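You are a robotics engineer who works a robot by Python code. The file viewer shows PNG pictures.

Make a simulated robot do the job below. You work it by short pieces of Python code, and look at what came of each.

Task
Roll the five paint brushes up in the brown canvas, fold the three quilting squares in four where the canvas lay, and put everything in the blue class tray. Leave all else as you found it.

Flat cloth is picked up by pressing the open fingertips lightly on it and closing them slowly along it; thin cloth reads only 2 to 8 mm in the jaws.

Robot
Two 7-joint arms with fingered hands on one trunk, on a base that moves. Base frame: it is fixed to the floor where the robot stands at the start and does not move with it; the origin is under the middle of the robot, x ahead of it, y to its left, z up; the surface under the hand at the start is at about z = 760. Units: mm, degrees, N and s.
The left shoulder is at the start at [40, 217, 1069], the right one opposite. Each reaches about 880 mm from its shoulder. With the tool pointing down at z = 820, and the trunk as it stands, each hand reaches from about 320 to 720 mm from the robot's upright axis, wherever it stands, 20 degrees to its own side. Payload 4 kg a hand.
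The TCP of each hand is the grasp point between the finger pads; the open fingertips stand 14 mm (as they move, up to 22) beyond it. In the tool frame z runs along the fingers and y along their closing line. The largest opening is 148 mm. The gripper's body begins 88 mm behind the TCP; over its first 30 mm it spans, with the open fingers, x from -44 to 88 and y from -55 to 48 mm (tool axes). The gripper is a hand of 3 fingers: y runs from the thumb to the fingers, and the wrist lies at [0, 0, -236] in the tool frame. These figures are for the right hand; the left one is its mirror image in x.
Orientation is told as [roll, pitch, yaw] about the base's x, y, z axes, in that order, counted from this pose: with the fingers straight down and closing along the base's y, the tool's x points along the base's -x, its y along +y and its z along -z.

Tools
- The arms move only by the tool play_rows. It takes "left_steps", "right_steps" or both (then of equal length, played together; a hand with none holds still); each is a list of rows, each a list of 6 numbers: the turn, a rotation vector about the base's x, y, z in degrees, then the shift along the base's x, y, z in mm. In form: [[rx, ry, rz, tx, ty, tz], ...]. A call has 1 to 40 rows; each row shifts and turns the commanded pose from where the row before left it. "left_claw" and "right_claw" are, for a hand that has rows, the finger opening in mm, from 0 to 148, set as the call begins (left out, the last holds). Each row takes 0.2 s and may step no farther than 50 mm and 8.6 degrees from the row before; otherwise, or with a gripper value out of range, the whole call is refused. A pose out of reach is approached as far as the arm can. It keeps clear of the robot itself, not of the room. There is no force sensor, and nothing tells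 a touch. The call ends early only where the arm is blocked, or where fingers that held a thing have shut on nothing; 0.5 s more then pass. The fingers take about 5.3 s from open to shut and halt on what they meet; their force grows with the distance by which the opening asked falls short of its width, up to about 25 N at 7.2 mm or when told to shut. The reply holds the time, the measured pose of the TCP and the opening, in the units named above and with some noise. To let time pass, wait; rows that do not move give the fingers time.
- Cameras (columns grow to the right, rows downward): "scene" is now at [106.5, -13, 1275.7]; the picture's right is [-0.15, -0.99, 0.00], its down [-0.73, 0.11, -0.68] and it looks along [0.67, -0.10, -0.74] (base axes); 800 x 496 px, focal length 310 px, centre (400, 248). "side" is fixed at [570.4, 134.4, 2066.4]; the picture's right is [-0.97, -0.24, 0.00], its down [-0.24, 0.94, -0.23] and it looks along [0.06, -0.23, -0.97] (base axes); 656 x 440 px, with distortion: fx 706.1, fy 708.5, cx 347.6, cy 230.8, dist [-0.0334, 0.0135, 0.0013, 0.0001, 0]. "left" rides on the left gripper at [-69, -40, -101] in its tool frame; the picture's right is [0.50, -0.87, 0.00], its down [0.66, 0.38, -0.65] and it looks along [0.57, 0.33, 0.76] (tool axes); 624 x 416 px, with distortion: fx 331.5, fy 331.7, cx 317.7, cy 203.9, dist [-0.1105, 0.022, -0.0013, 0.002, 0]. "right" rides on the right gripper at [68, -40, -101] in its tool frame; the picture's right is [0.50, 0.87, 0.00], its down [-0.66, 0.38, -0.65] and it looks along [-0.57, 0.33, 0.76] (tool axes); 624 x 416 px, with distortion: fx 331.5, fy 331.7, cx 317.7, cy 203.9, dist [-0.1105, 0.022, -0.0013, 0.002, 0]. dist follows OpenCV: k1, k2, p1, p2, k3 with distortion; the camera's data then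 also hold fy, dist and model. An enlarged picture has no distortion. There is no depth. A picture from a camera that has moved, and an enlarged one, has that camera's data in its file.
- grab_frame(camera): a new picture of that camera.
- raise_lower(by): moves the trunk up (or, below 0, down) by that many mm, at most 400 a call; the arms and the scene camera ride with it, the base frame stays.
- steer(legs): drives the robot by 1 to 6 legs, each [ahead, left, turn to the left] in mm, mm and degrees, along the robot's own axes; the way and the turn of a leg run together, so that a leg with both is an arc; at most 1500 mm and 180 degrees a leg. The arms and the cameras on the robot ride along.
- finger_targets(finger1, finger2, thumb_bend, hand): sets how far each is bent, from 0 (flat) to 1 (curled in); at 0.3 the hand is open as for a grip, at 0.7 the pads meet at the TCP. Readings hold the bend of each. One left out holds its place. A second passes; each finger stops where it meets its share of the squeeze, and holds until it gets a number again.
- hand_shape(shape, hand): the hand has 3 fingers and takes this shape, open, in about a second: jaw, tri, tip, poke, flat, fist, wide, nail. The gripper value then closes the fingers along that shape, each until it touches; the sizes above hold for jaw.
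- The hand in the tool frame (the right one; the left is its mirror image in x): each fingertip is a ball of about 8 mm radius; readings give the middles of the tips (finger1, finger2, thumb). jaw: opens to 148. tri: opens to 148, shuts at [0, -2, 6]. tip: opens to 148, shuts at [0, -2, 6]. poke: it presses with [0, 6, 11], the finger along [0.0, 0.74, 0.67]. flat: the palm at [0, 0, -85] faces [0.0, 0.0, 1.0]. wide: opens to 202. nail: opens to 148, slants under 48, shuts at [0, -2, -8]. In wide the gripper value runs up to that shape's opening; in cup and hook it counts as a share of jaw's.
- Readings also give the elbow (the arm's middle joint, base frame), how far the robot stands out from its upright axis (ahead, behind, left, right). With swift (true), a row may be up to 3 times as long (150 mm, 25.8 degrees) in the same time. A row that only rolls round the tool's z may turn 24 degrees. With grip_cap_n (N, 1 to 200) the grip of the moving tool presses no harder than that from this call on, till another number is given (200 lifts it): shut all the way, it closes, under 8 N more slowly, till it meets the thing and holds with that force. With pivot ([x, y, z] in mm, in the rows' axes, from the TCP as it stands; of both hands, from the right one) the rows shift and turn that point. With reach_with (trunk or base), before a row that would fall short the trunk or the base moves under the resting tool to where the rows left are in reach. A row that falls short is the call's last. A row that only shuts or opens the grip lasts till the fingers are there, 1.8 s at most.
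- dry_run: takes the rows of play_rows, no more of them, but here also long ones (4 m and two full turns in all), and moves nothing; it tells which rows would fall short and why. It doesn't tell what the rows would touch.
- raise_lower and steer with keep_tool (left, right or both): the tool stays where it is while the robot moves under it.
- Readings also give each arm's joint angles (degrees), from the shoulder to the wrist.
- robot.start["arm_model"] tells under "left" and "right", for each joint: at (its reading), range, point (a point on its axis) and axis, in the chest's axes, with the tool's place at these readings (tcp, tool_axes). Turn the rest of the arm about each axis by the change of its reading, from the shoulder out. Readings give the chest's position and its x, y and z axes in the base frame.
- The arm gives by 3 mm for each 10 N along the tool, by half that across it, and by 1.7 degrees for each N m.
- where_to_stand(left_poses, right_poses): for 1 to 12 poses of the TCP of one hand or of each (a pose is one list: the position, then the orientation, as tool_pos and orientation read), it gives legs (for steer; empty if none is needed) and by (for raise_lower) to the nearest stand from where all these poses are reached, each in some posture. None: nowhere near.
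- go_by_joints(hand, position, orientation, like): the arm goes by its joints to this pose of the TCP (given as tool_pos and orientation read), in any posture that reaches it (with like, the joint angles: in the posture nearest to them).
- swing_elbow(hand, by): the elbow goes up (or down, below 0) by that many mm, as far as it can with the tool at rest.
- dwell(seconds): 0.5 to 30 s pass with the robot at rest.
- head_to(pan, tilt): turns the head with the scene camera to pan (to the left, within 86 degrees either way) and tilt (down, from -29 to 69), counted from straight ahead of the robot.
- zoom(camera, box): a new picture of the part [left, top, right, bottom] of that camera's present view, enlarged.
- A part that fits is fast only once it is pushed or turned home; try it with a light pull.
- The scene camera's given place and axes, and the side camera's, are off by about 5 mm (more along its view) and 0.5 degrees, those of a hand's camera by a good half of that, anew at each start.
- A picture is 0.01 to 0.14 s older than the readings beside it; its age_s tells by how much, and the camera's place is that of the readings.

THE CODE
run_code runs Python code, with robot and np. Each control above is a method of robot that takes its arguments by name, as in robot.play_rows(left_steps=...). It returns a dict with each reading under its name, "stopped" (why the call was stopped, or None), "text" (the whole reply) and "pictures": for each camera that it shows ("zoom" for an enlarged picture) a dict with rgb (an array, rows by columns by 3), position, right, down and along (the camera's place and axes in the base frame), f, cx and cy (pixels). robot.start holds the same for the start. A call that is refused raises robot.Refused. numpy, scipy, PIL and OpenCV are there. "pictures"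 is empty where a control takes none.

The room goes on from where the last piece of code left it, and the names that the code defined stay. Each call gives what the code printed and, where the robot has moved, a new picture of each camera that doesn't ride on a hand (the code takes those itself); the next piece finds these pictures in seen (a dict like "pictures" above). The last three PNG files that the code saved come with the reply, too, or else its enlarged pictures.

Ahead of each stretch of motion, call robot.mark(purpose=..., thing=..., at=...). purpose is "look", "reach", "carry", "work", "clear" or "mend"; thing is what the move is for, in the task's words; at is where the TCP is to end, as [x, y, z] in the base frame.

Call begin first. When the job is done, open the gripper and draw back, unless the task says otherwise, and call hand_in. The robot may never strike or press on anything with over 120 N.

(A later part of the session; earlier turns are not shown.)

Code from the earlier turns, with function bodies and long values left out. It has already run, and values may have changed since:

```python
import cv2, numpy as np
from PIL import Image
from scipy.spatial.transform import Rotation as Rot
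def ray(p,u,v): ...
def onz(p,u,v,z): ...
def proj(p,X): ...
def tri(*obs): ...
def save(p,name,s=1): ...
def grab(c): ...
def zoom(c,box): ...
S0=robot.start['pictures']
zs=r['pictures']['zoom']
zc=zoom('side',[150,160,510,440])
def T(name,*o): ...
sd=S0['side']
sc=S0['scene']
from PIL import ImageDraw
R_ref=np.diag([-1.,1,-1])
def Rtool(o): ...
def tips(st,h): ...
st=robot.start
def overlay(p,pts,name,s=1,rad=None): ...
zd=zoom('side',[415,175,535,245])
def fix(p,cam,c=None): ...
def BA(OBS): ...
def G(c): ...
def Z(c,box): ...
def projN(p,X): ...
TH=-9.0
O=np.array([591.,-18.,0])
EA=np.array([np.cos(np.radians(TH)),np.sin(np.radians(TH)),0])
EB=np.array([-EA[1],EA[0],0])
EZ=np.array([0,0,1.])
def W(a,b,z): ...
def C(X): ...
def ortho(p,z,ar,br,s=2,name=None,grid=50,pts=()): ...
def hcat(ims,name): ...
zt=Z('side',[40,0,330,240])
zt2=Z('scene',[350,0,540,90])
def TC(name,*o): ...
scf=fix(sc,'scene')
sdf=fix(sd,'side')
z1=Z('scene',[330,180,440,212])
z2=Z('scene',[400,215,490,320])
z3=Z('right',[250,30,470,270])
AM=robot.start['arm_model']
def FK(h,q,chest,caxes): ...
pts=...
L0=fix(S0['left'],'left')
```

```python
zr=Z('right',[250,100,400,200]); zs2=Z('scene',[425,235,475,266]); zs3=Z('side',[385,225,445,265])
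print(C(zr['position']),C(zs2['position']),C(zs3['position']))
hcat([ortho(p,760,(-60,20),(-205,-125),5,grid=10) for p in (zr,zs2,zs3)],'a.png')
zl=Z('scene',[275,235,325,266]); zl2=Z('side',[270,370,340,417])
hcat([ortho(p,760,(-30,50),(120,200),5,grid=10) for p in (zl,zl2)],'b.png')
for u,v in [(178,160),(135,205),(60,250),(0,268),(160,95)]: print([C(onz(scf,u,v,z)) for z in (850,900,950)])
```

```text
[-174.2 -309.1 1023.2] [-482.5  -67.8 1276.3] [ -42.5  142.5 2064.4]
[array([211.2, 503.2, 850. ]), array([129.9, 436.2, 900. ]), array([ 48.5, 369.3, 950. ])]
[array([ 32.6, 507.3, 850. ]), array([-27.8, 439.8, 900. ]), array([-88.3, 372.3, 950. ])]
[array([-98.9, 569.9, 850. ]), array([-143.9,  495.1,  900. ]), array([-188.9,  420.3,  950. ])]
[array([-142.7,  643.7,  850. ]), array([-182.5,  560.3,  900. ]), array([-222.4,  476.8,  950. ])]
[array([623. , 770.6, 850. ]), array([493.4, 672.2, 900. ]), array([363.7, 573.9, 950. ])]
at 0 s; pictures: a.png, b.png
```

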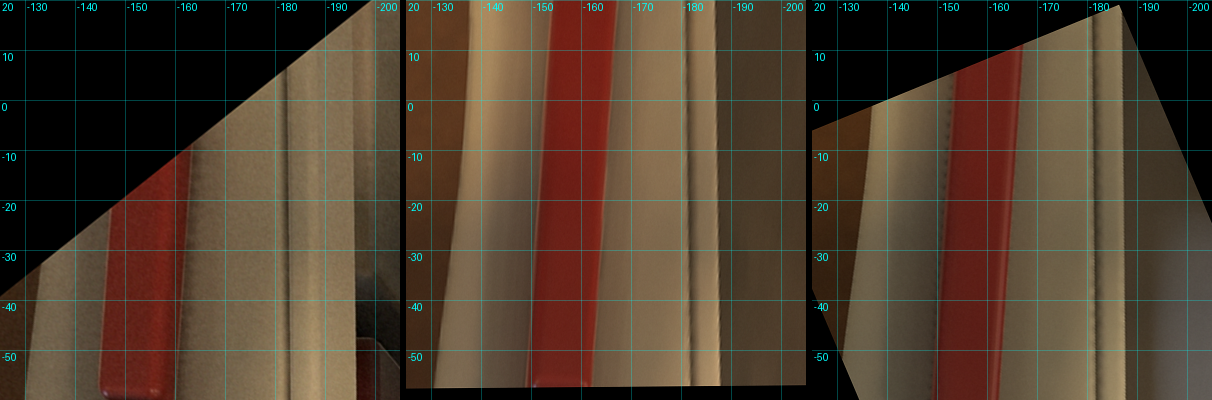

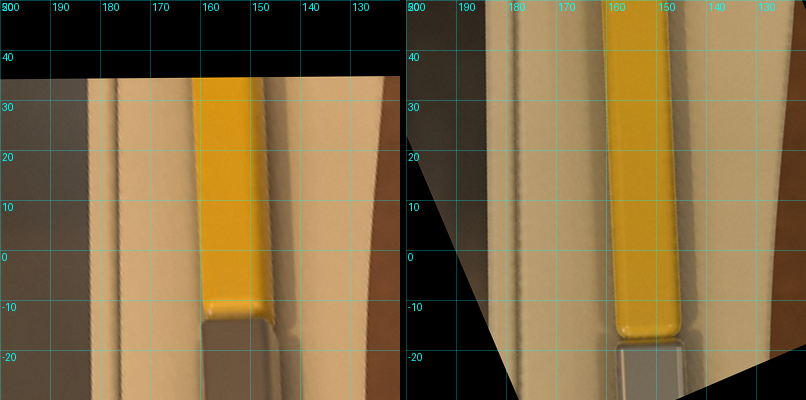

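```python
ST=dict(robot.start)
def upd(r,show=True):
    global ST
    ST={**ST,**{k:v for k,v in r.items() if k!='pictures'}}
    if r.get('stopped'): print('STOPPED',r['stopped'])
    if show: rep()
    return r
def rep():
    for h in ('left','right'):
        print(h,'cart',C(ST[h+'_tool_pos']),'ori',ST[h+'_orientation'],'grip',ST[h+'_grip_width'],'q',ST[h+'_joint angles'],'elb',C(ST[h+'_elbow']))
robot.mark(purpose='reach',thing='paint brushes',at=W(-43,-257,925).tolist())
r=upd(robot.steer(legs=[[113.2,65.6,-9]])); print(r['text'])
for h in ('right','left'): r=upd(robot.hand_shape(shape='nail',hand=h),False)
print(r['text'])
```

```text
left cart [-48.7 137.7 984.6] ori [0.0, -0.1, -8.9] grip 147.9 q [108.3, 34.4, -85.3, 110.3, -112.8, 122.0, -54.1] elb [-139.2  399.1 1171. ]
right cart [ -42.9 -255.5  924.8] ori [0.2, 0.1, -8.8] grip 147.9 q [93.0, 51.7, -75.6, 114.4, -129.2, 131.5, 106.0] elb [-190.7 -483.8 1089. ]
clock: 2.1
left_tool_pos: [564.4, 125.6, 984.6]
left_orientation: [0.0, -0.1, -8.9]
left_grip_width: 147.9
left_shape: jaw
left_bend: [0.3, 0.3, 0.3]
left_fingertips: [[-70.9, 41.3, 5.5], [71.5, 40.7, 6.1], [-0.6, -82.3, 5.8]]
left_joint angles: [108.3, 34.4, -85.3, 110.3, -112.8, 122.0, -54.1]
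left_elbow: [516.0, 398.0, 1171.0]
right_tool_pos: [508.7, -263.7, 924.8]
right_orientation: [0.2, 0.1, -8.8]
right_grip_width: 147.9
right_shape: jaw
right_bend: [0.3, 0.3, 0.3]
right_fingertips: [[70.6, 40.3, 6.4], [-71.1, 42.1, 5.7], [0.0, -82.5, 6.3]]
right_joint angles: [93.0, 51.7, -75.6, 114.4, -129.2, 131.5, 106.0]
right_elbow: [327.0, -466.0, 1089.0]
trunk travel left (down, up): [-238.0, 267.0]
robot x, y, heading: [116.9, 61.0, -8.7]
stands out: [520.0, 280.0, 460.0, 560.0]
chest position: [121.5, 56.7, 1068.1]
chest axes: [[0.9879, -0.155, -0.0039], [0.155, 0.9879, 0.0007], [0.0037, -0.0013, 1.0]]
head pan, tilt: [-8.6, 47.2]
clock: 3.9
left_tool_pos: [565.0, 125.7, 984.2]
left_orientation: [0.0, 0.0, -8.9]
left_grip_width: 147.9
left_shape: nail
left_bend: [0.3, 0.3, 0.3]
left_fingertips: [[-70.9, 41.3, 5.5], [71.5, 40.7, 6.1], [-0.6, -82.3, 5.8]]
left_joint angles: [108.3, 34.4, -85.3, 110.2, -112.8, 122.0, -54.2]
left_elbow: [516.0, 398.0, 1171.0]
right_tool_pos: [509.3, -263.7, 924.5]
right_orientation: [0.2, 0.2, -8.8]
right_grip_width: 147.9
right_shape: nail
right_bend: [0.3, 0.3, 0.3]
right_fingertips: [[70.6, 40.3, 6.4], [-71.1, 42.1, 5.7], [0.0, -82.5, 6.3]]
right_joint angles: [93.0, 51.7, -75.6, 114.3, -129.2, 131.5, 106.0]
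right_elbow: [327.0, -466.0, 1089.0]
trunk travel left (down, up): [-238.0, 267.0]
robot x, y, heading: [116.8, 60.9, -8.7]
stands out: [530.0, 280.0, 460.0, 560.0]
chest position: [121.9, 56.7, 1068.1]
chest axes: [[0.9879, -0.155, -0.0044], [0.155, 0.9879, 0.0006], [0.0042, -0.0012, 1.0]]
head pan, tilt: [-8.6, 47.2]
at 4 s; pictures: scene, side
```

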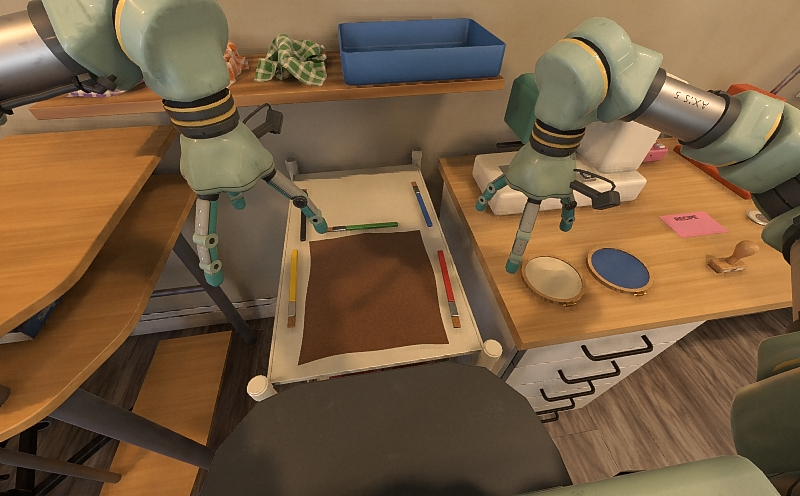

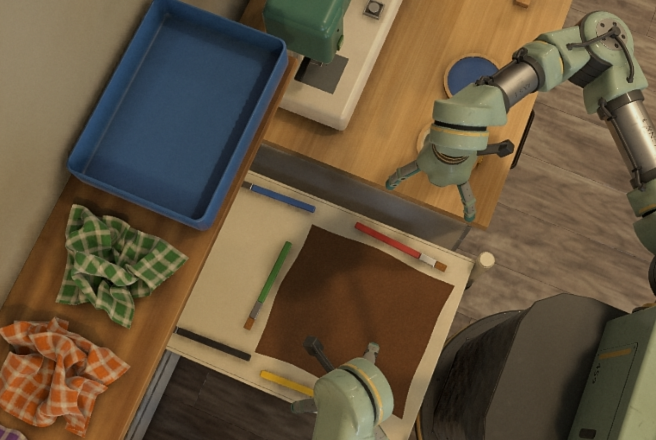

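```python
from scipy.spatial.transform import Slerp
RC=Rot.from_euler('z',TH,degrees=True)
def ori(yaw=0,fwd=0,side=0):  # rotation in the cart frame, from the reference pose
    return Rot.from_euler('y',-fwd,degrees=True)*Rot.from_euler('x',side,degrees=True)*Rot.from_euler('z',yaw,degrees=True)
def meas(h): return C(ST[h+'_tool_pos']), RC.inv()*Rot.from_euler('xyz',ST[h+'_orientation'],degrees=True)
CMD={h:meas(h) for h in ('left','right')}
def tool(R,v): return R.apply(np.array(v,float)@R_ref.T)
def tipsC(h): p,R=meas(h); return p+tool(R,ST[h+'_fingertips'])
def sample(start,wps,v=180,w=36,smooth=0.3):
    """wps: (pos,R[,speed]) or ('wait',s). gives poses at 0.2 s"""
    T=[0];P=[np.array(start[0],float)];Q=[start[1]]
    for x in wps:
        if isinstance(x[0],str): T.append(T[-1]+x[1]);P.append(P[-1]);Q.append(Q[-1]);continue
        p=np.array(x[0],float);R=Q[-1] if x[1] is None else x[1]; s=x[2] if len(x)>2 else v
        dt=max(np.linalg.norm(p-P[-1])/s,np.degrees((R*Q[-1].inv()).magnitude())/w,0.02)
        T.append(T[-1]+dt);P.append(p);Q.append(R)
    T=np.array(T);P=np.array(P);sl=Slerp(T,Rot.concatenate(Q))
    n=max(1,int(np.ceil((T[-1]+smooth)/0.2-1e-6))); out=[]
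    for i in range(1,n+1):
        ts=np.clip(i*(T[-1]+smooth)/n-np.linspace(0,smooth,9),0,T[-1])
        out.append((np.array([np.interp(ts,T,P[:,j]).mean() for j in range(3)]),sl(ts).mean()))
    return out
def torows(start,poses):
    rows=[];p0,R0_=start
    for p,R in poses:
        rows.append(np.r_[RC.apply((R*R0_.inv()).as_rotvec(degrees=True)),RC.apply(p-p0)].tolist());p0,R0_=p,R
    return rows
def play(PL=None,PR=None,lc=None,rc=None,dry=False,show=True,**kw):
    PS={h:list(P) for h,P in (('left',PL),('right',PR)) if P is not None}
    n=max(len(P) for P in PS.values())
    for h in PS: PS[h]+= [PS[h][-1] if PS[h] else CMD[h]]*(n-len(PS[h]))
    if dry:
        idx=sorted(set(np.linspace(0,n-1,min(n,40)).round().astype(int)))
        r=robot.dry_run(**{h+'_steps':torows(CMD[h],[PS[h][i] for i in idx]) for h in PS}); print(n,'rows:',r['text']); return r
    for i in range(0,n,40):
        a={h+'_steps':torows(CMD[h],PS[h][i:i+40]) for h in PS}
        if i==0:
            if lc is not None: a['left_claw']=lc
            if rc is not None: a['right_claw']=rc
        r=upd(robot.play_rows(**a,**kw),False)
        for h in PS: CMD[h]=PS[h][i:i+40][-1]
        if r['stopped']:
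            print(r['text']); raise RuntimeError('stopped')
    if show:
        for h in PS:
            p,R=meas(h); print(h,p,'err',p-CMD[h][0],(R*CMD[h][1].inv()).as_rotvec(degrees=True),'grip',ST[h+'_grip_width'],'tipz',tipsC(h)[:,2],'q',np.round(ST[h+'_joint angles']).astype(int),'elb',C(ST[h+'_elbow']).round())
    return r
def go(L=None,R=None,lc=None,rc=None,v=180,w=36,smooth=0.3,**kw):
    return play(None if L is None else sample(CMD['left'],L,v,w,smooth),None if R is None else sample(CMD['right'],R,v,w,smooth),lc,rc,**kw)
def mark(purpose,thing,p): robot.mark(purpose=purpose,thing=thing,at=W(*[float(x) for x in p]).round(1).tolist())
zn=Z('scene',[255,165,505,385])
ortho(zn,764,(-200,380),(-210,210),1.5,'a.png')
go(L=[((25,154,810),ori(2))],R=[((-23,-157,810),ori(-3.5))],dry=True)
go(L=[((25,154,810),ori(2)),((50,0,800),ori(90)),((190,144,770),ori(3,5))],dry=True)
go(R=[((-23,-157,770),ori(0)),((50,0,800),ori(90)),((190,-157,770),ori(3,5))],dry=True)
```

```text
7 rows: every row is in reach
left fingertips at the last pose, as now bent (base frame): [[714.0, 163.0, 805.0], [573.0, 180.0, 805.0], [629.0, 49.0, 805.0]]
right fingertips at the last pose, as now bent (base frame): [[482.0, -113.0, 805.0], [621.0, -144.0, 805.0], [525.0, -249.0, 805.0]]
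32 rows: every row is in reach
left fingertips at the last pose, as now bent (base frame): [[875.0, 129.0, 772.0], [734.0, 144.0, 759.0], [792.0, 14.0, 766.0]]
32 rows: every row is in reach
right fingertips at the last pose, as now bent (base frame): [[687.0, -154.0, 759.0], [828.0, -169.0, 771.0], [745.0, -284.0, 766.0]]
at 4 s; pictures: scene, side, a.png
```

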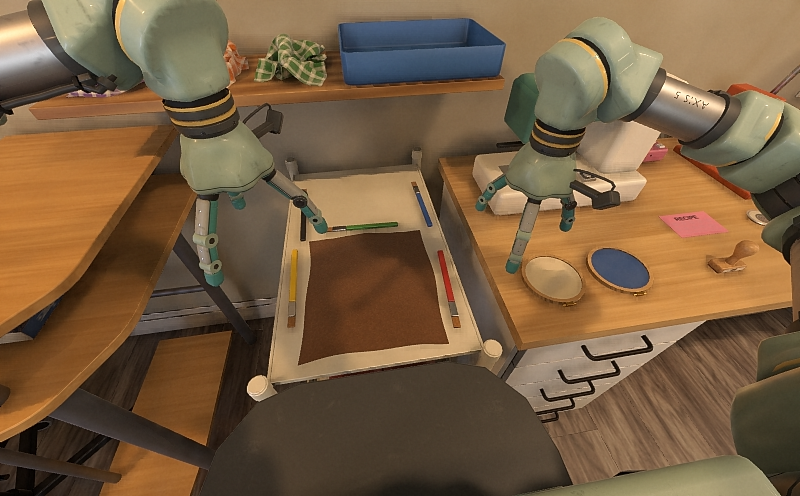

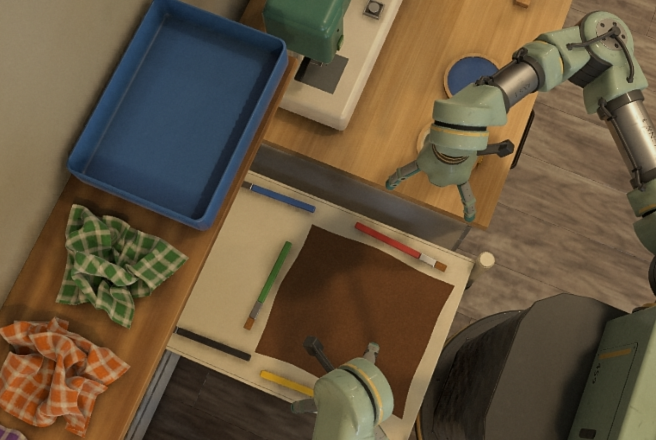

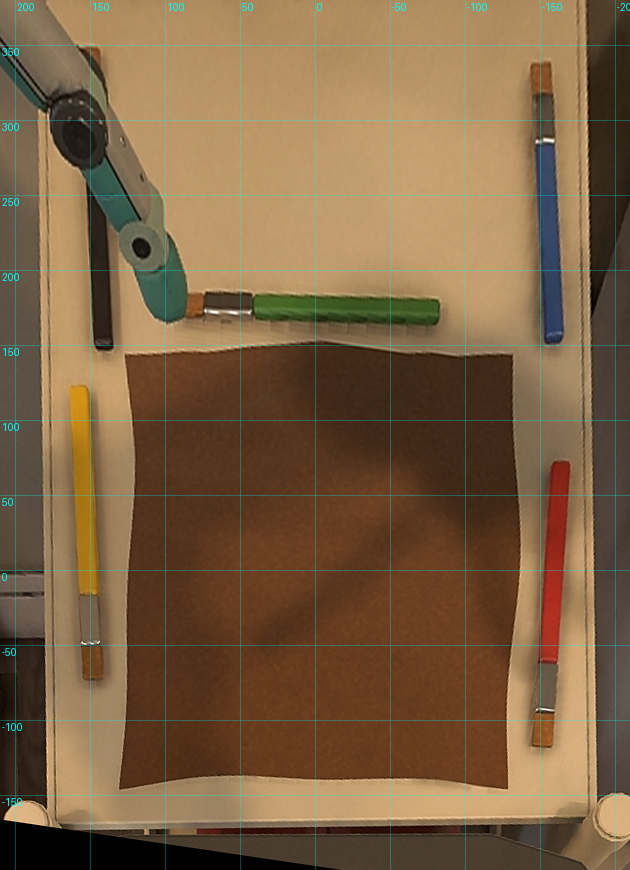

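```python
mark('reach','red and yellow paint brushes',(-20,-152.5,795))
r=go(L=[((20,158,795),ori(2.5),60)],R=[((-20,-152.5,795),ori(-3.6),52)],lc=42,rc=42)
print(ST['left_fingertips'],ST['right_fingertips'],ST['left_bend'],ST['clock'])
pl=G('left');pr=G('right')
overlay(pl,list(W(*tipsC('left').T))+[W(a,153.5+(a-25)*0.044,767) for a in(-20,0,20,40,60)],'a.png',1.3,8)
overlay(pr,list(W(*tipsC('right').T))+[W(a,-156.8-(a+20)*0.063,767) for a in(-60,-40,-20,0,20)],'b.png',1.3,8)
save(Z('scene',[400,170,560,330]),'c.png')
```

```text
left [ 18.  158.2 797.2] err [-2.   0.2  2.2] [-0.   0.1  0. ] grip 40.3 tipz [804.5 805.7 805.8] q [  88   35  -94  102 -125  103  -53] elb [-123.  401. 1058.]
right [ -21.9 -151.2  796. ] err [-1.9  1.3  1. ] [ 0.   0.1 -0. ] grip 39.8 tipz [804.4 803.2 804.2] q [  76   36  -77  111 -141  121  125] elb [-134. -407. 1001.]
[[-24.4, 13.8, -7.3], [25.4, 13.4, -8.5], [0.2, -28.6, -8.6]] [[25.9, 14.0, -8.4], [-25.3, 13.7, -7.2], [-0.1, -30.1, -8.2]] [0.63, 0.63, 0.51] 8.8
at 9 s; pictures: scene, side, a.png, b.png, c.png
```

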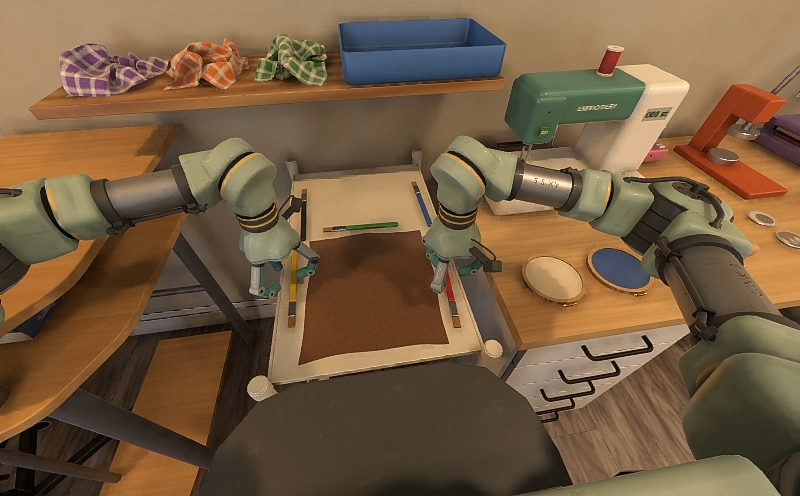

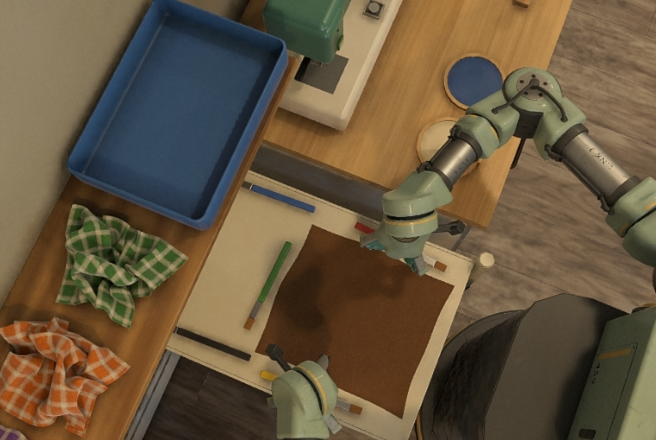

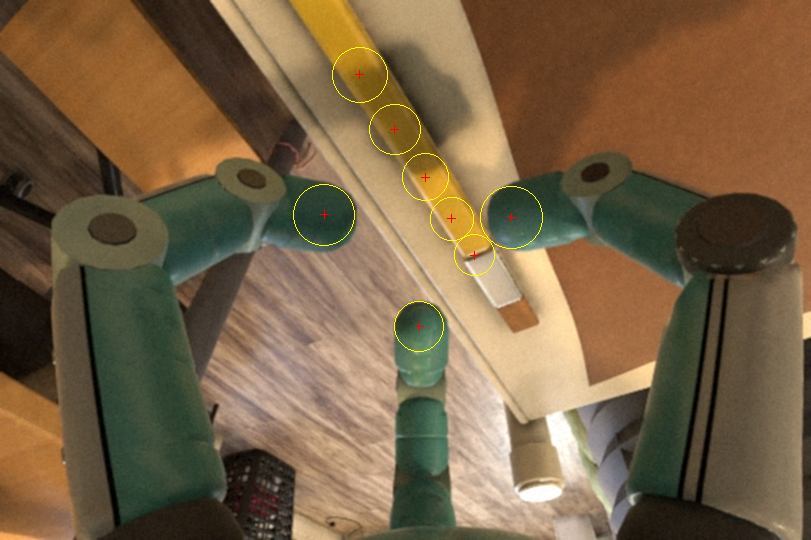

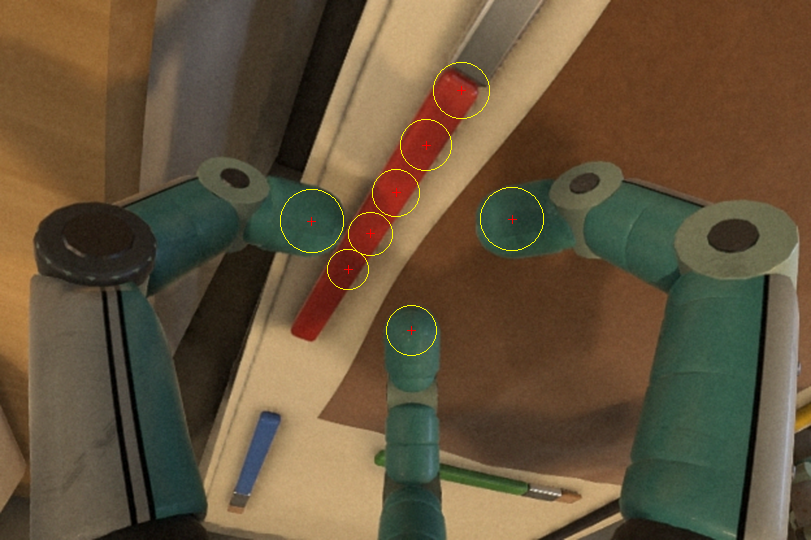

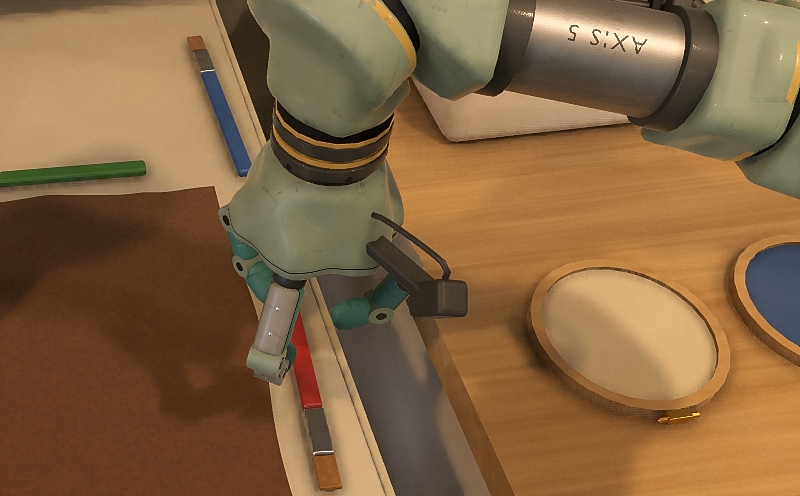

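```python
def sync(*hs):
    for h in hs or ('left','right'): CMD[h]=(meas(h)[0],CMD[h][1])
def grip(lc=None,rc=None,n=1,**kw):
    return play(None if lc is None else [CMD['left']]*n,None if rc is None else [CMD['right']]*n,lc,rc,**kw)
sync()
mark('reach','red and yellow paint brushes',(-20,-152.3,759.5))
go(L=[((20,158.3,768),None,80),((20,158.3,759.5),None,25)],R=[((-20,-152.3,768),None,80),((-20,-152.3,759.5),None,25)],lc=37,rc=37)
grip(0,0,grip_cap_n=5); print(ST['clock'],ST['left_fingertips'],ST['right_fingertips'])
save(G('left'),'a.png');save(G('right'),'b.png')
```

```text
left [ 19.9 158.5 760.4] err [-0.1  0.2  0.9] [-0.   0.1  0.1] grip 37.1 tipz [768.8 769.1 769. ] q [  84   34  -95  100 -127  100  -52] elb [-123.  399. 1036.]
right [ -19.8 -152.5  759.7] err [ 0.2 -0.2  0.2] [ 0.   0.1 -0. ] grip 35.9 tipz [767.3 768.4 767.6] q [  72   36  -78  110 -143  118  126] elb [-140. -406.  978.]
left [ 19.9 158.6 760. ] err [-0.1  0.3  0.5] [-0.   0.1  0.1] grip 16.8 tipz [769.  769.9 768.5] q [  84   34  -95  100 -127  100  -52] elb [-123.  399. 1036.]
right [ -19.8 -152.4  759.5] err [ 0.2 -0.1  0. ] [ 0.   0.1 -0. ] grip 15.0 tipz [768.5 768.8 767.2] q [  72   36  -78  110 -143  118  126] elb [-140. -406.  978.]
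12.1 [[-10.5, 7.8, -9.0], [10.0, 7.0, -9.9], [0.3, -17.6, -8.5]] [[9.6, 6.3, -9.0], [-10.7, 8.1, -9.3], [0.2, -17.4, -7.7]]
at 12 s; pictures: scene, side, a.png, b.png
```

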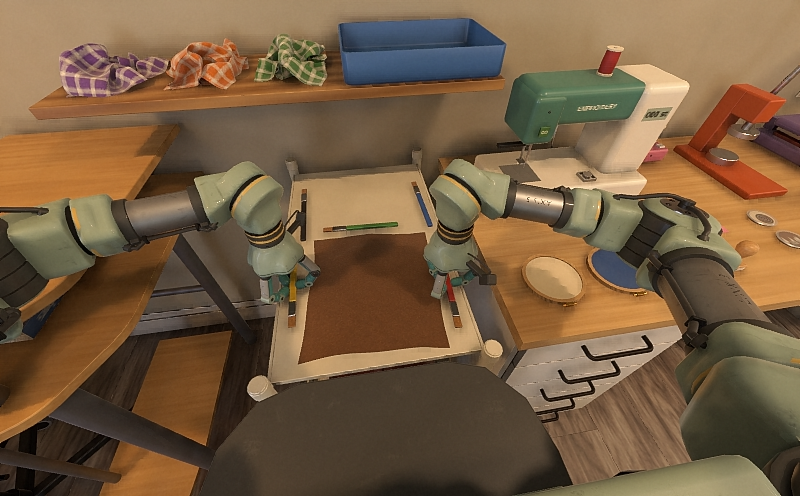

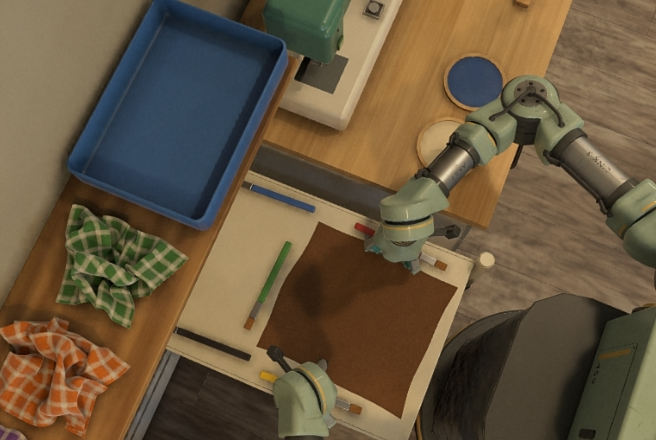

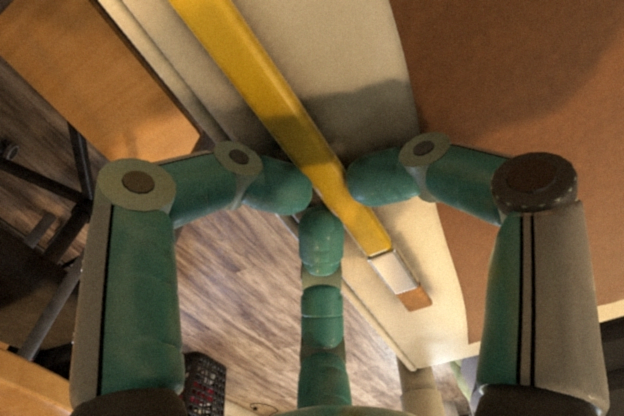

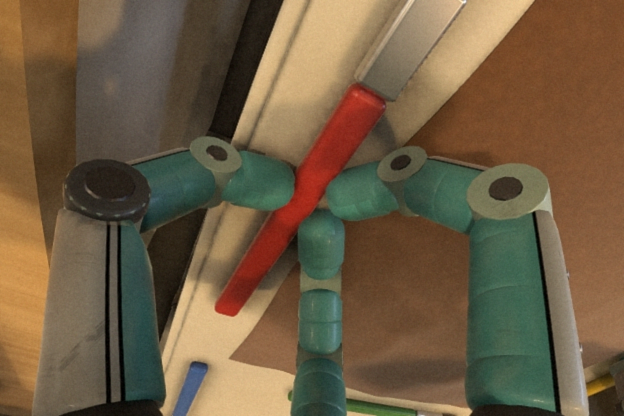

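```python
save(Z('right',[220,100,480,300]),'a.png'); save(Z('left',[220,100,480,300]),'b.png')
hcat([ortho(Z('scene',[255,165,505,385]),761,(-200,200),(-210,210),1.5),ortho(Z('side',[150,160,510,440]),761,(-200,200),(-210,210),1.5)],'c.png')
```

```text
at 12 s; pictures: a.png, b.png, c.png
```

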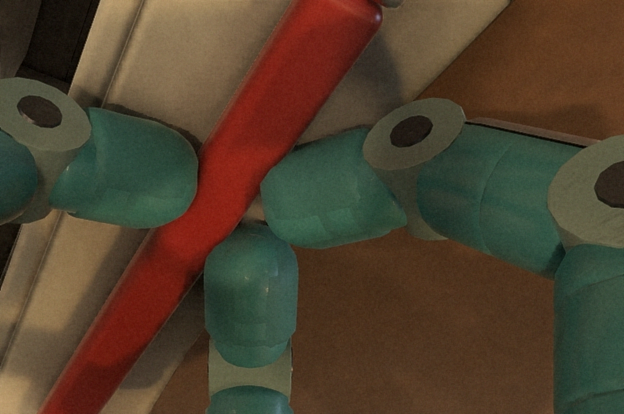

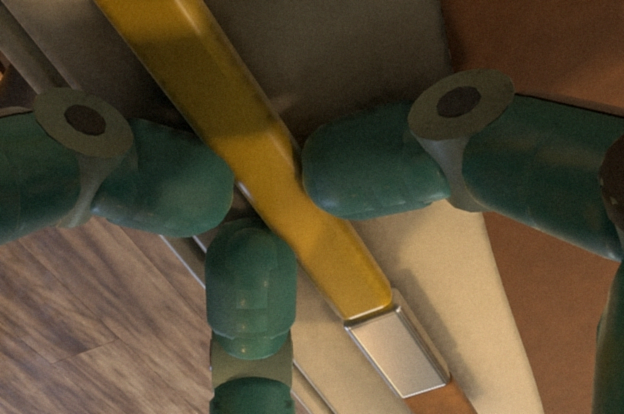

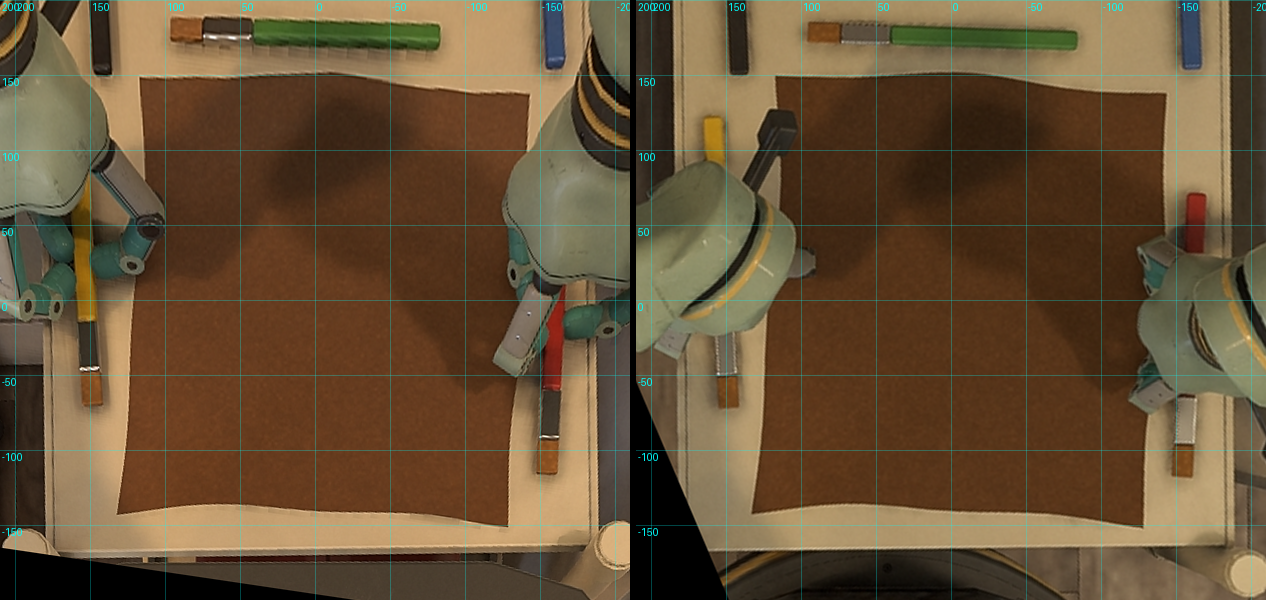

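```python
mark('carry','red and yellow paint brushes',(-20,-152.3,800))
go(L=[((20,158.3,800),None,40)],R=[((-20,-152.3,800),None,40)],smooth=0.1)
print(ST['left_fingertips'],ST['right_fingertips'])
pl=G('left');pr=G('right'); save(pl,'a.png');save(pr,'b.png'); zz=Z('scene',[240,200,510,370]); save(zz,'c.png')
```

```text
left [ 20.2 158.4 799.5] err [ 0.2  0.1 -0.5] [-0.   0.1  0. ] grip 16.2 tipz [807.9 807.9 807.8] q [  88   35  -93  101 -125  105  -54] elb [-123.  401. 1056.]
right [ -19.8 -152.9  799.5] err [ 0.2 -0.6 -0.5] [0.  0.1 0. ] grip 14.8 tipz [808.5 810.  807.2] q [  77   36  -77  111 -140  121  125] elb [-134. -407. 1004.]
[[-10.8, 7.2, -8.4], [11.1, 7.0, -8.4], [-0.2, -17.8, -8.3]] [[9.6, 6.3, -9.0], [-9.4, 7.2, -10.5], [0.2, -17.4, -7.7]]
at 14 s; pictures: scene, side, a.png, b.png, c.png
```

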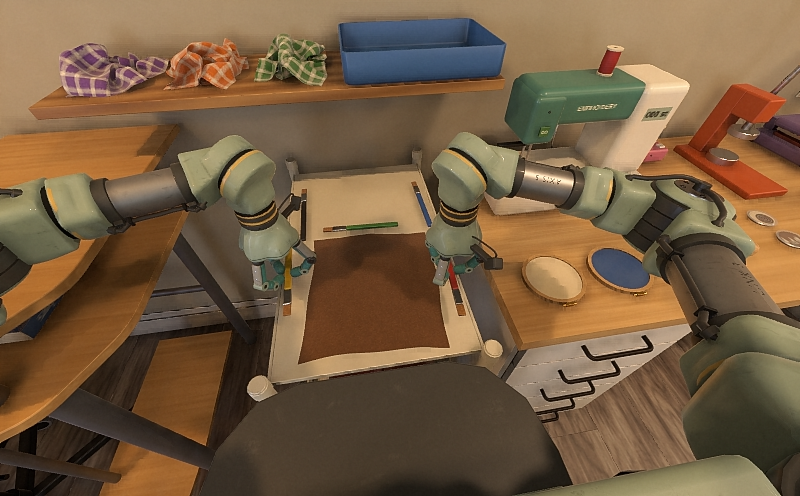

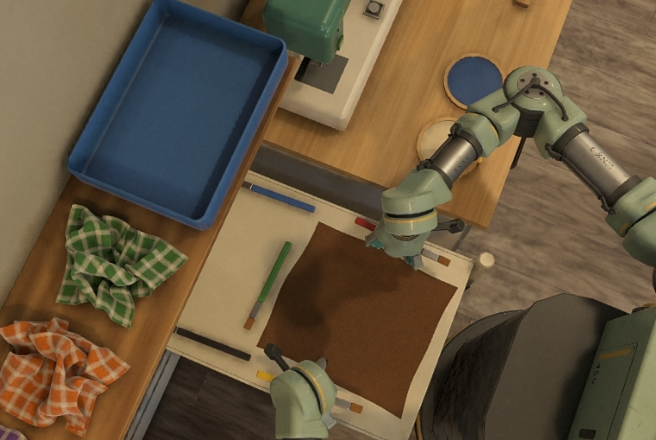

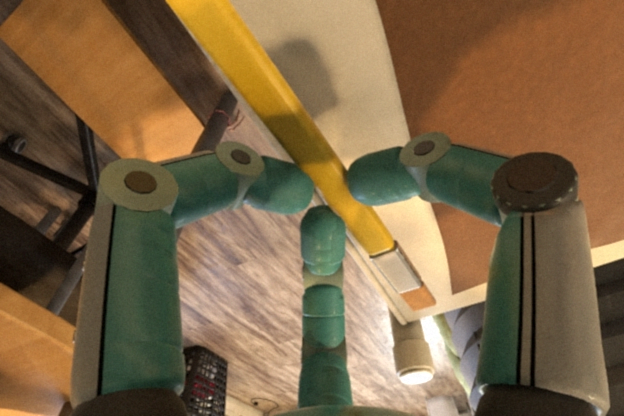

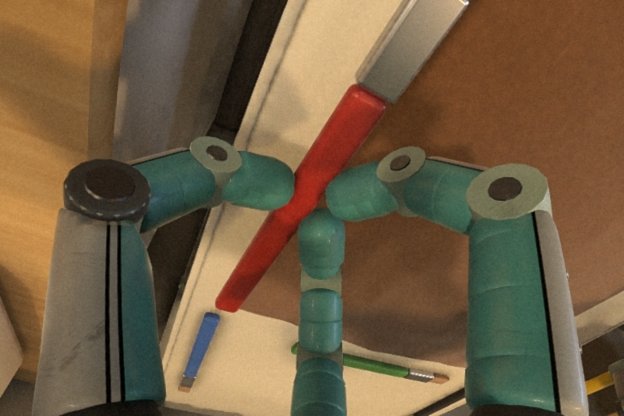

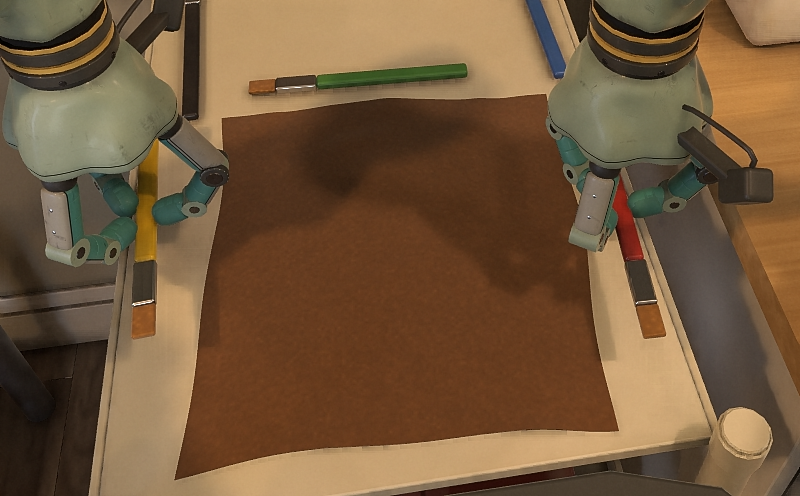

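```python
YC=87.5
def tcp_for(pt,R,off): return np.array(pt,float)-tool(R,off)
Rp=ori(YC)
p=tcp_for((54,-8,767),Rp,(0,-5,-4)); print(p)
mark('carry','red paint brush',p)
go(R=[(p+[-10,-25,32],ori(YC-8)),(p+[0,0,14],Rp,100),(p,Rp,30)],w=40)
grip(rc=28)
save(G('right'),'a.png')
```

```text
[ 49.   -7.8 763. ]
right [ 49.1  -7.3 762.7] err [ 0.1  0.5 -0.3] [ 0.1  0.1 -0.3] grip 14.7 tipz [772.5 773.2 770.4] q [  84   12  -94   81 -126  102   42] elb [ -78. -258. 1032.]
right [ 49.1  -7.2 762.8] err [ 0.1  0.6 -0.2] [ 0.1  0.1 -0.3] grip 26.4 tipz [770.4 771.9 771.2] q [  84   12  -94   81 -126  102   42] elb [ -78. -258. 1032.]
at 19 s; pictures: scene, side, a.png
```

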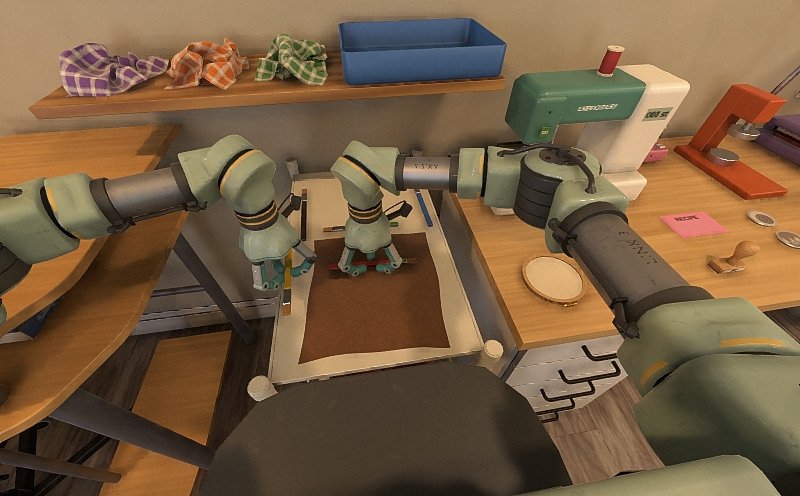

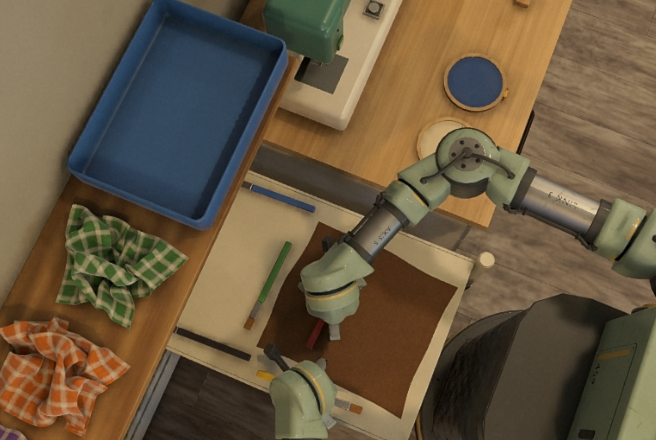

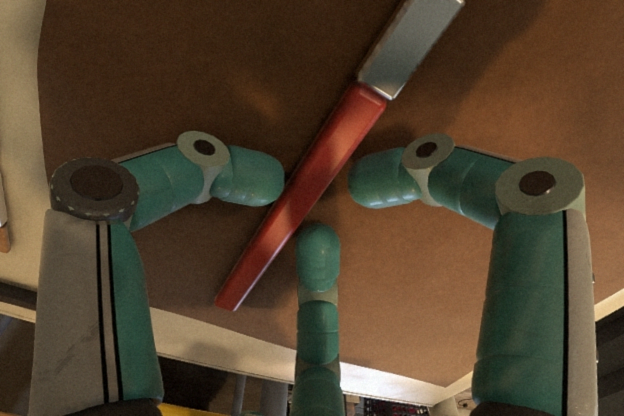

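```python
Rb=ori(2.8,5); pb=np.array([188,-152.3,760.])
Ry=ori(YC,14); py=tcp_for((38,-3,771),Ry,(0,-5,-4)); print(py)
mark('carry','yellow paint brush',py+[0,0,20])
go(R=[((49,-8,795),None,90),(pb+[-6,0,24],Rb)],L=[('wait',0.6),(py+[-4,0,24],Ry)],rc=37,w=40)
pr=G('right'); pl=G('left')
overlay(pr,[W(a,-157.2+(a-190)*0.049,767) for a in(153,170,190,210,230)],'a.png',1.3,6)
save(pl,'b.png',1.3)
hcat([ortho(Z('scene',[255,165,505,385]),766,(-50,200),(-210,210),1.5),ortho(Z('side',[150,160,510,440]),766,(-50,200),(-210,210),1.5)],'c.png')
```

```text
[ 34.1  -2.8 765.9]
left [ 30.9  -3.3 789.8] err [ 0.8 -0.5 -0.1] [-0.  -0.  -0.1] grip 16.1 tipz [796.3 796.1 802.2] q [  82   13  -88  100 -147  110   48] elb [ -81.  273. 1020.]
right [ 182.8 -152.7  783.4] err [ 0.8 -0.4 -0.6] [0.1 0.1 0.2] grip 36.7 tipz [789.6 793.2 792.4] q [  82   17  -82   54 -135  104   91] elb [ -84. -294. 1025.]
at 22 s; pictures: scene, side, a.png, b.png, c.png
```

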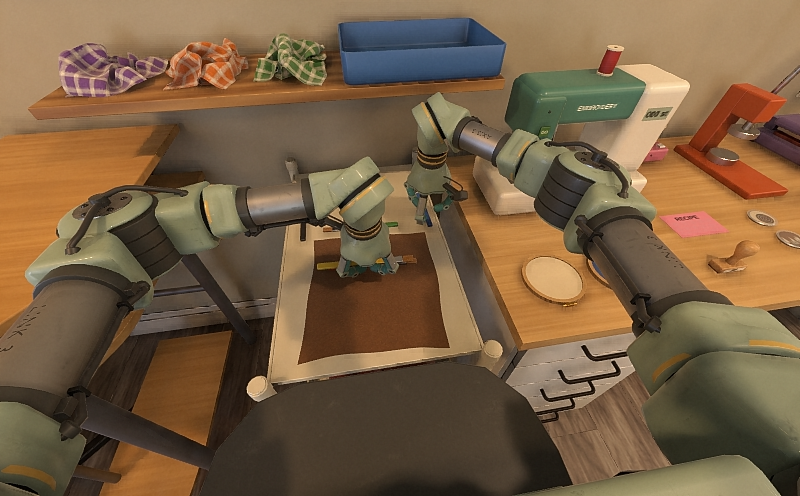

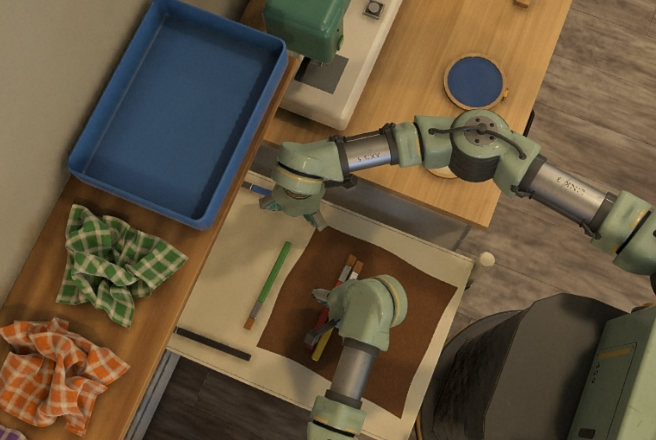

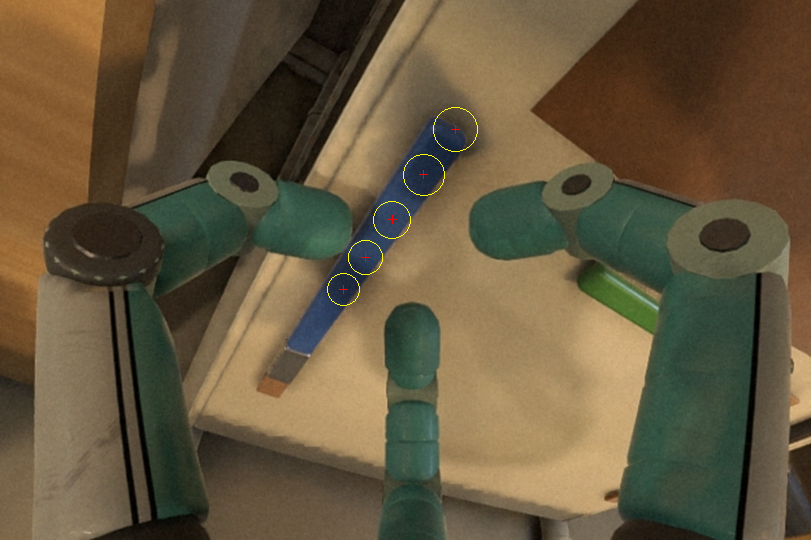

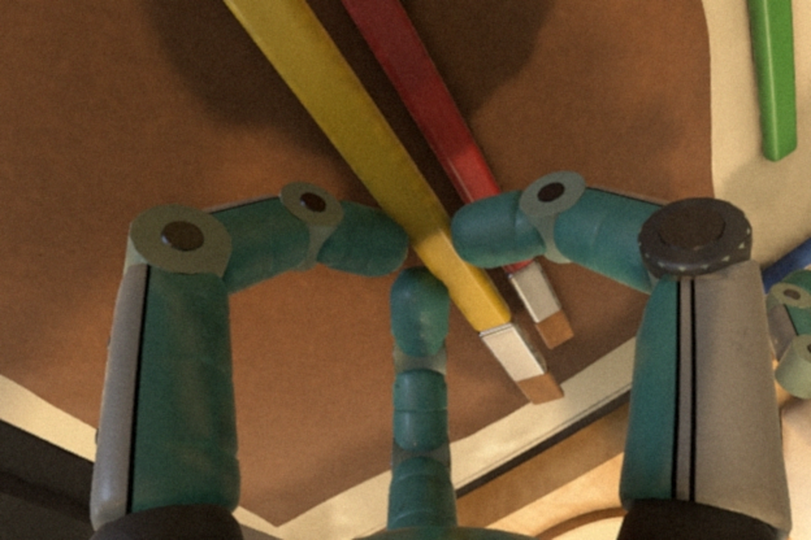

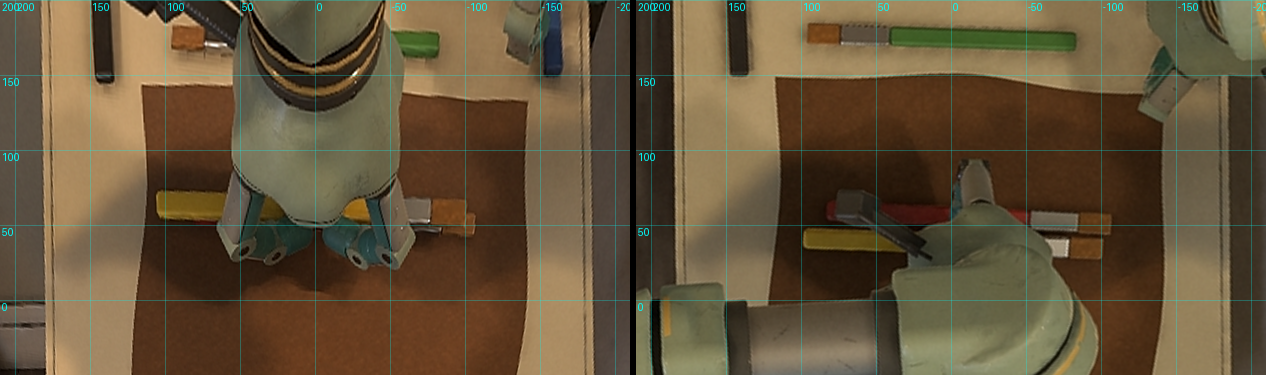

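```python
sync()
py=np.array([33.3,-14,766.])
mark('carry','yellow paint brush',py)
go(L=[(py+[0,0,9],None,60),(py,None,25)],R=[(pb+[-0.5,0,8],None,60),(pb+[0,0,0.2],None,25)])
mark('reach','blue paint brush',pb)
grip(lc=28,rc=0,grip_cap_n=5)
save(G('right'),'a.png');save(G('left'),'b.png')
```

```text
left [ 33.2 -14.6 766.3] err [-0.1 -0.6  0.3] [-0.  -0.  -0.2] grip 16.1 tipz [772.8 772.6 778.7] q [  82   11  -92   97 -145  104   51] elb [ -80.  261. 1016.]
right [ 188.1 -152.2  760.8] err [0.1 0.1 0.6] [0.1 0.1 0.2] grip 36.7 tipz [767.  770.6 769.8] q [  80   15  -81   50 -135  101   90] elb [ -84. -284. 1013.]
left [ 33.2 -14.4 766.2] err [-0.1 -0.4  0.2] [-0.  -0.  -0.2] grip 27.9 tipz [771.8 770.2 779. ] q [  82   11  -92   97 -145  104   51] elb [ -80.  261. 1016.]
right [ 188.2 -152.3  760.6] err [ 0.2 -0.   0.4] [0.1 0.1 0.2] grip 15.0 tipz [768.8 770.  768.7] q [  80   15  -81   50 -135  101   90] elb [ -84. -284. 1013.]
at 26 s; pictures: scene, side, a.png, b.png
```

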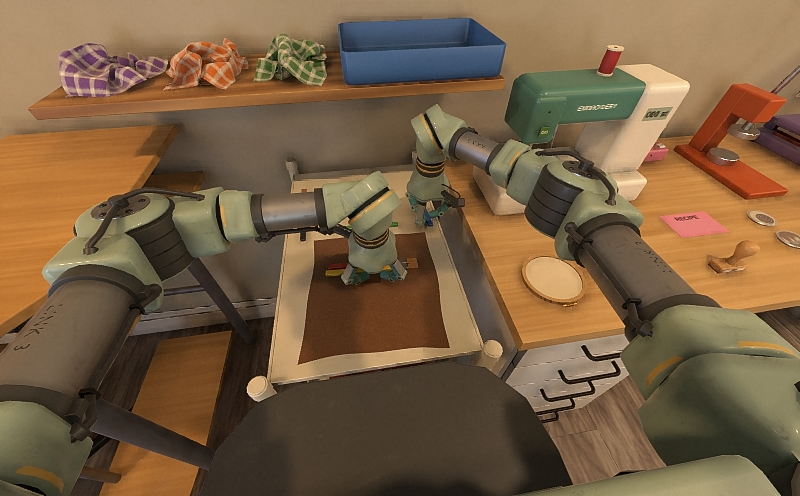

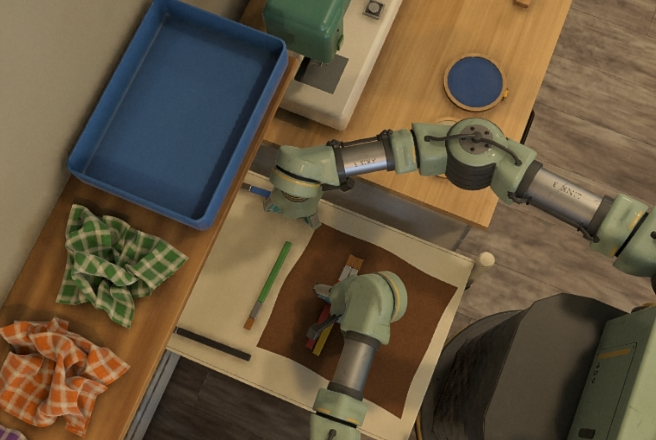

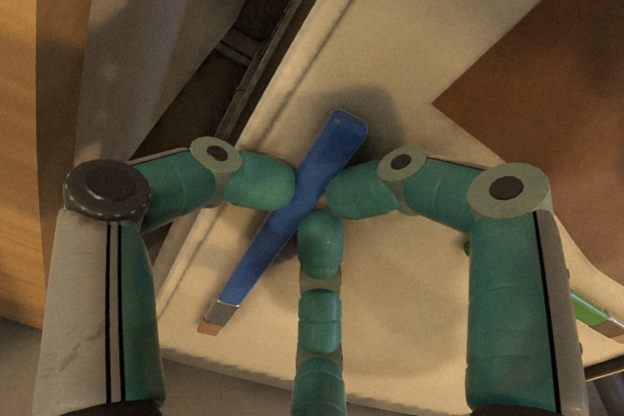

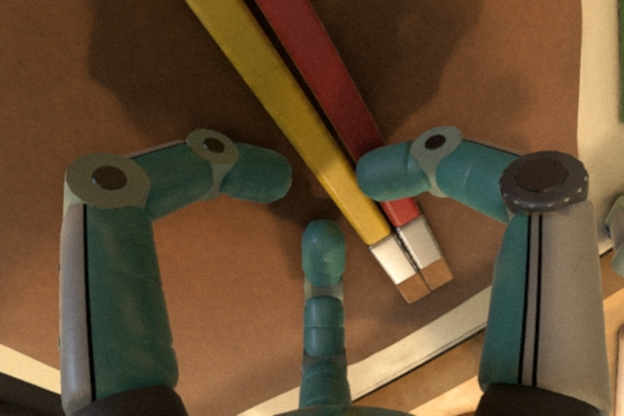

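```python
Rk=ori(2.6,5); pk=np.array([188,148.3,760.])
mark('reach','black paint brush',pk+[-6,0,24])
go(L=[((30,-14,798),None,90),(pk+[-6,0,24],Rk)],R=[('wait',1.2),(pb+[-2,0,16],None,40),(pb+[-22,4,42],None,50)],lc=37,w=40)
pr=G('right'); pl=G('left')
overlay(pl,[W(a,143.4+(a-190)*0.045,767) for a in(149,170,190,210,230)],'a.png',1.3,6)
zz=Z('scene',[330,140,520,290]); save(zz,'b.png')
hcat([ortho(Z('scene',[255,165,505,385]),766,(-50,200),(-210,210),1.5),ortho(Z('side',[150,160,510,440]),766,(-50,200),(-210,210),1.5)],'c.png')
```

```text
left [182.5 148.5 783.8] err [ 0.5  0.2 -0.2] [0.1 0.1 0.1] grip 36.1 tipz [793.4 790.8 791.9] q [  91   16 -103   54 -112   90  -76] elb [ -80.  289. 1067.]
right [ 165.7 -148.4  801.9] err [-0.3 -0.1 -0.1] [0.  0.1 0.2] grip 14.6 tipz [811.7 811.6 810. ] q [  84   20  -82   62 -135  107   95] elb [ -87. -312. 1034.]
at 29 s; pictures: scene, side, a.png, b.png, c.png
```

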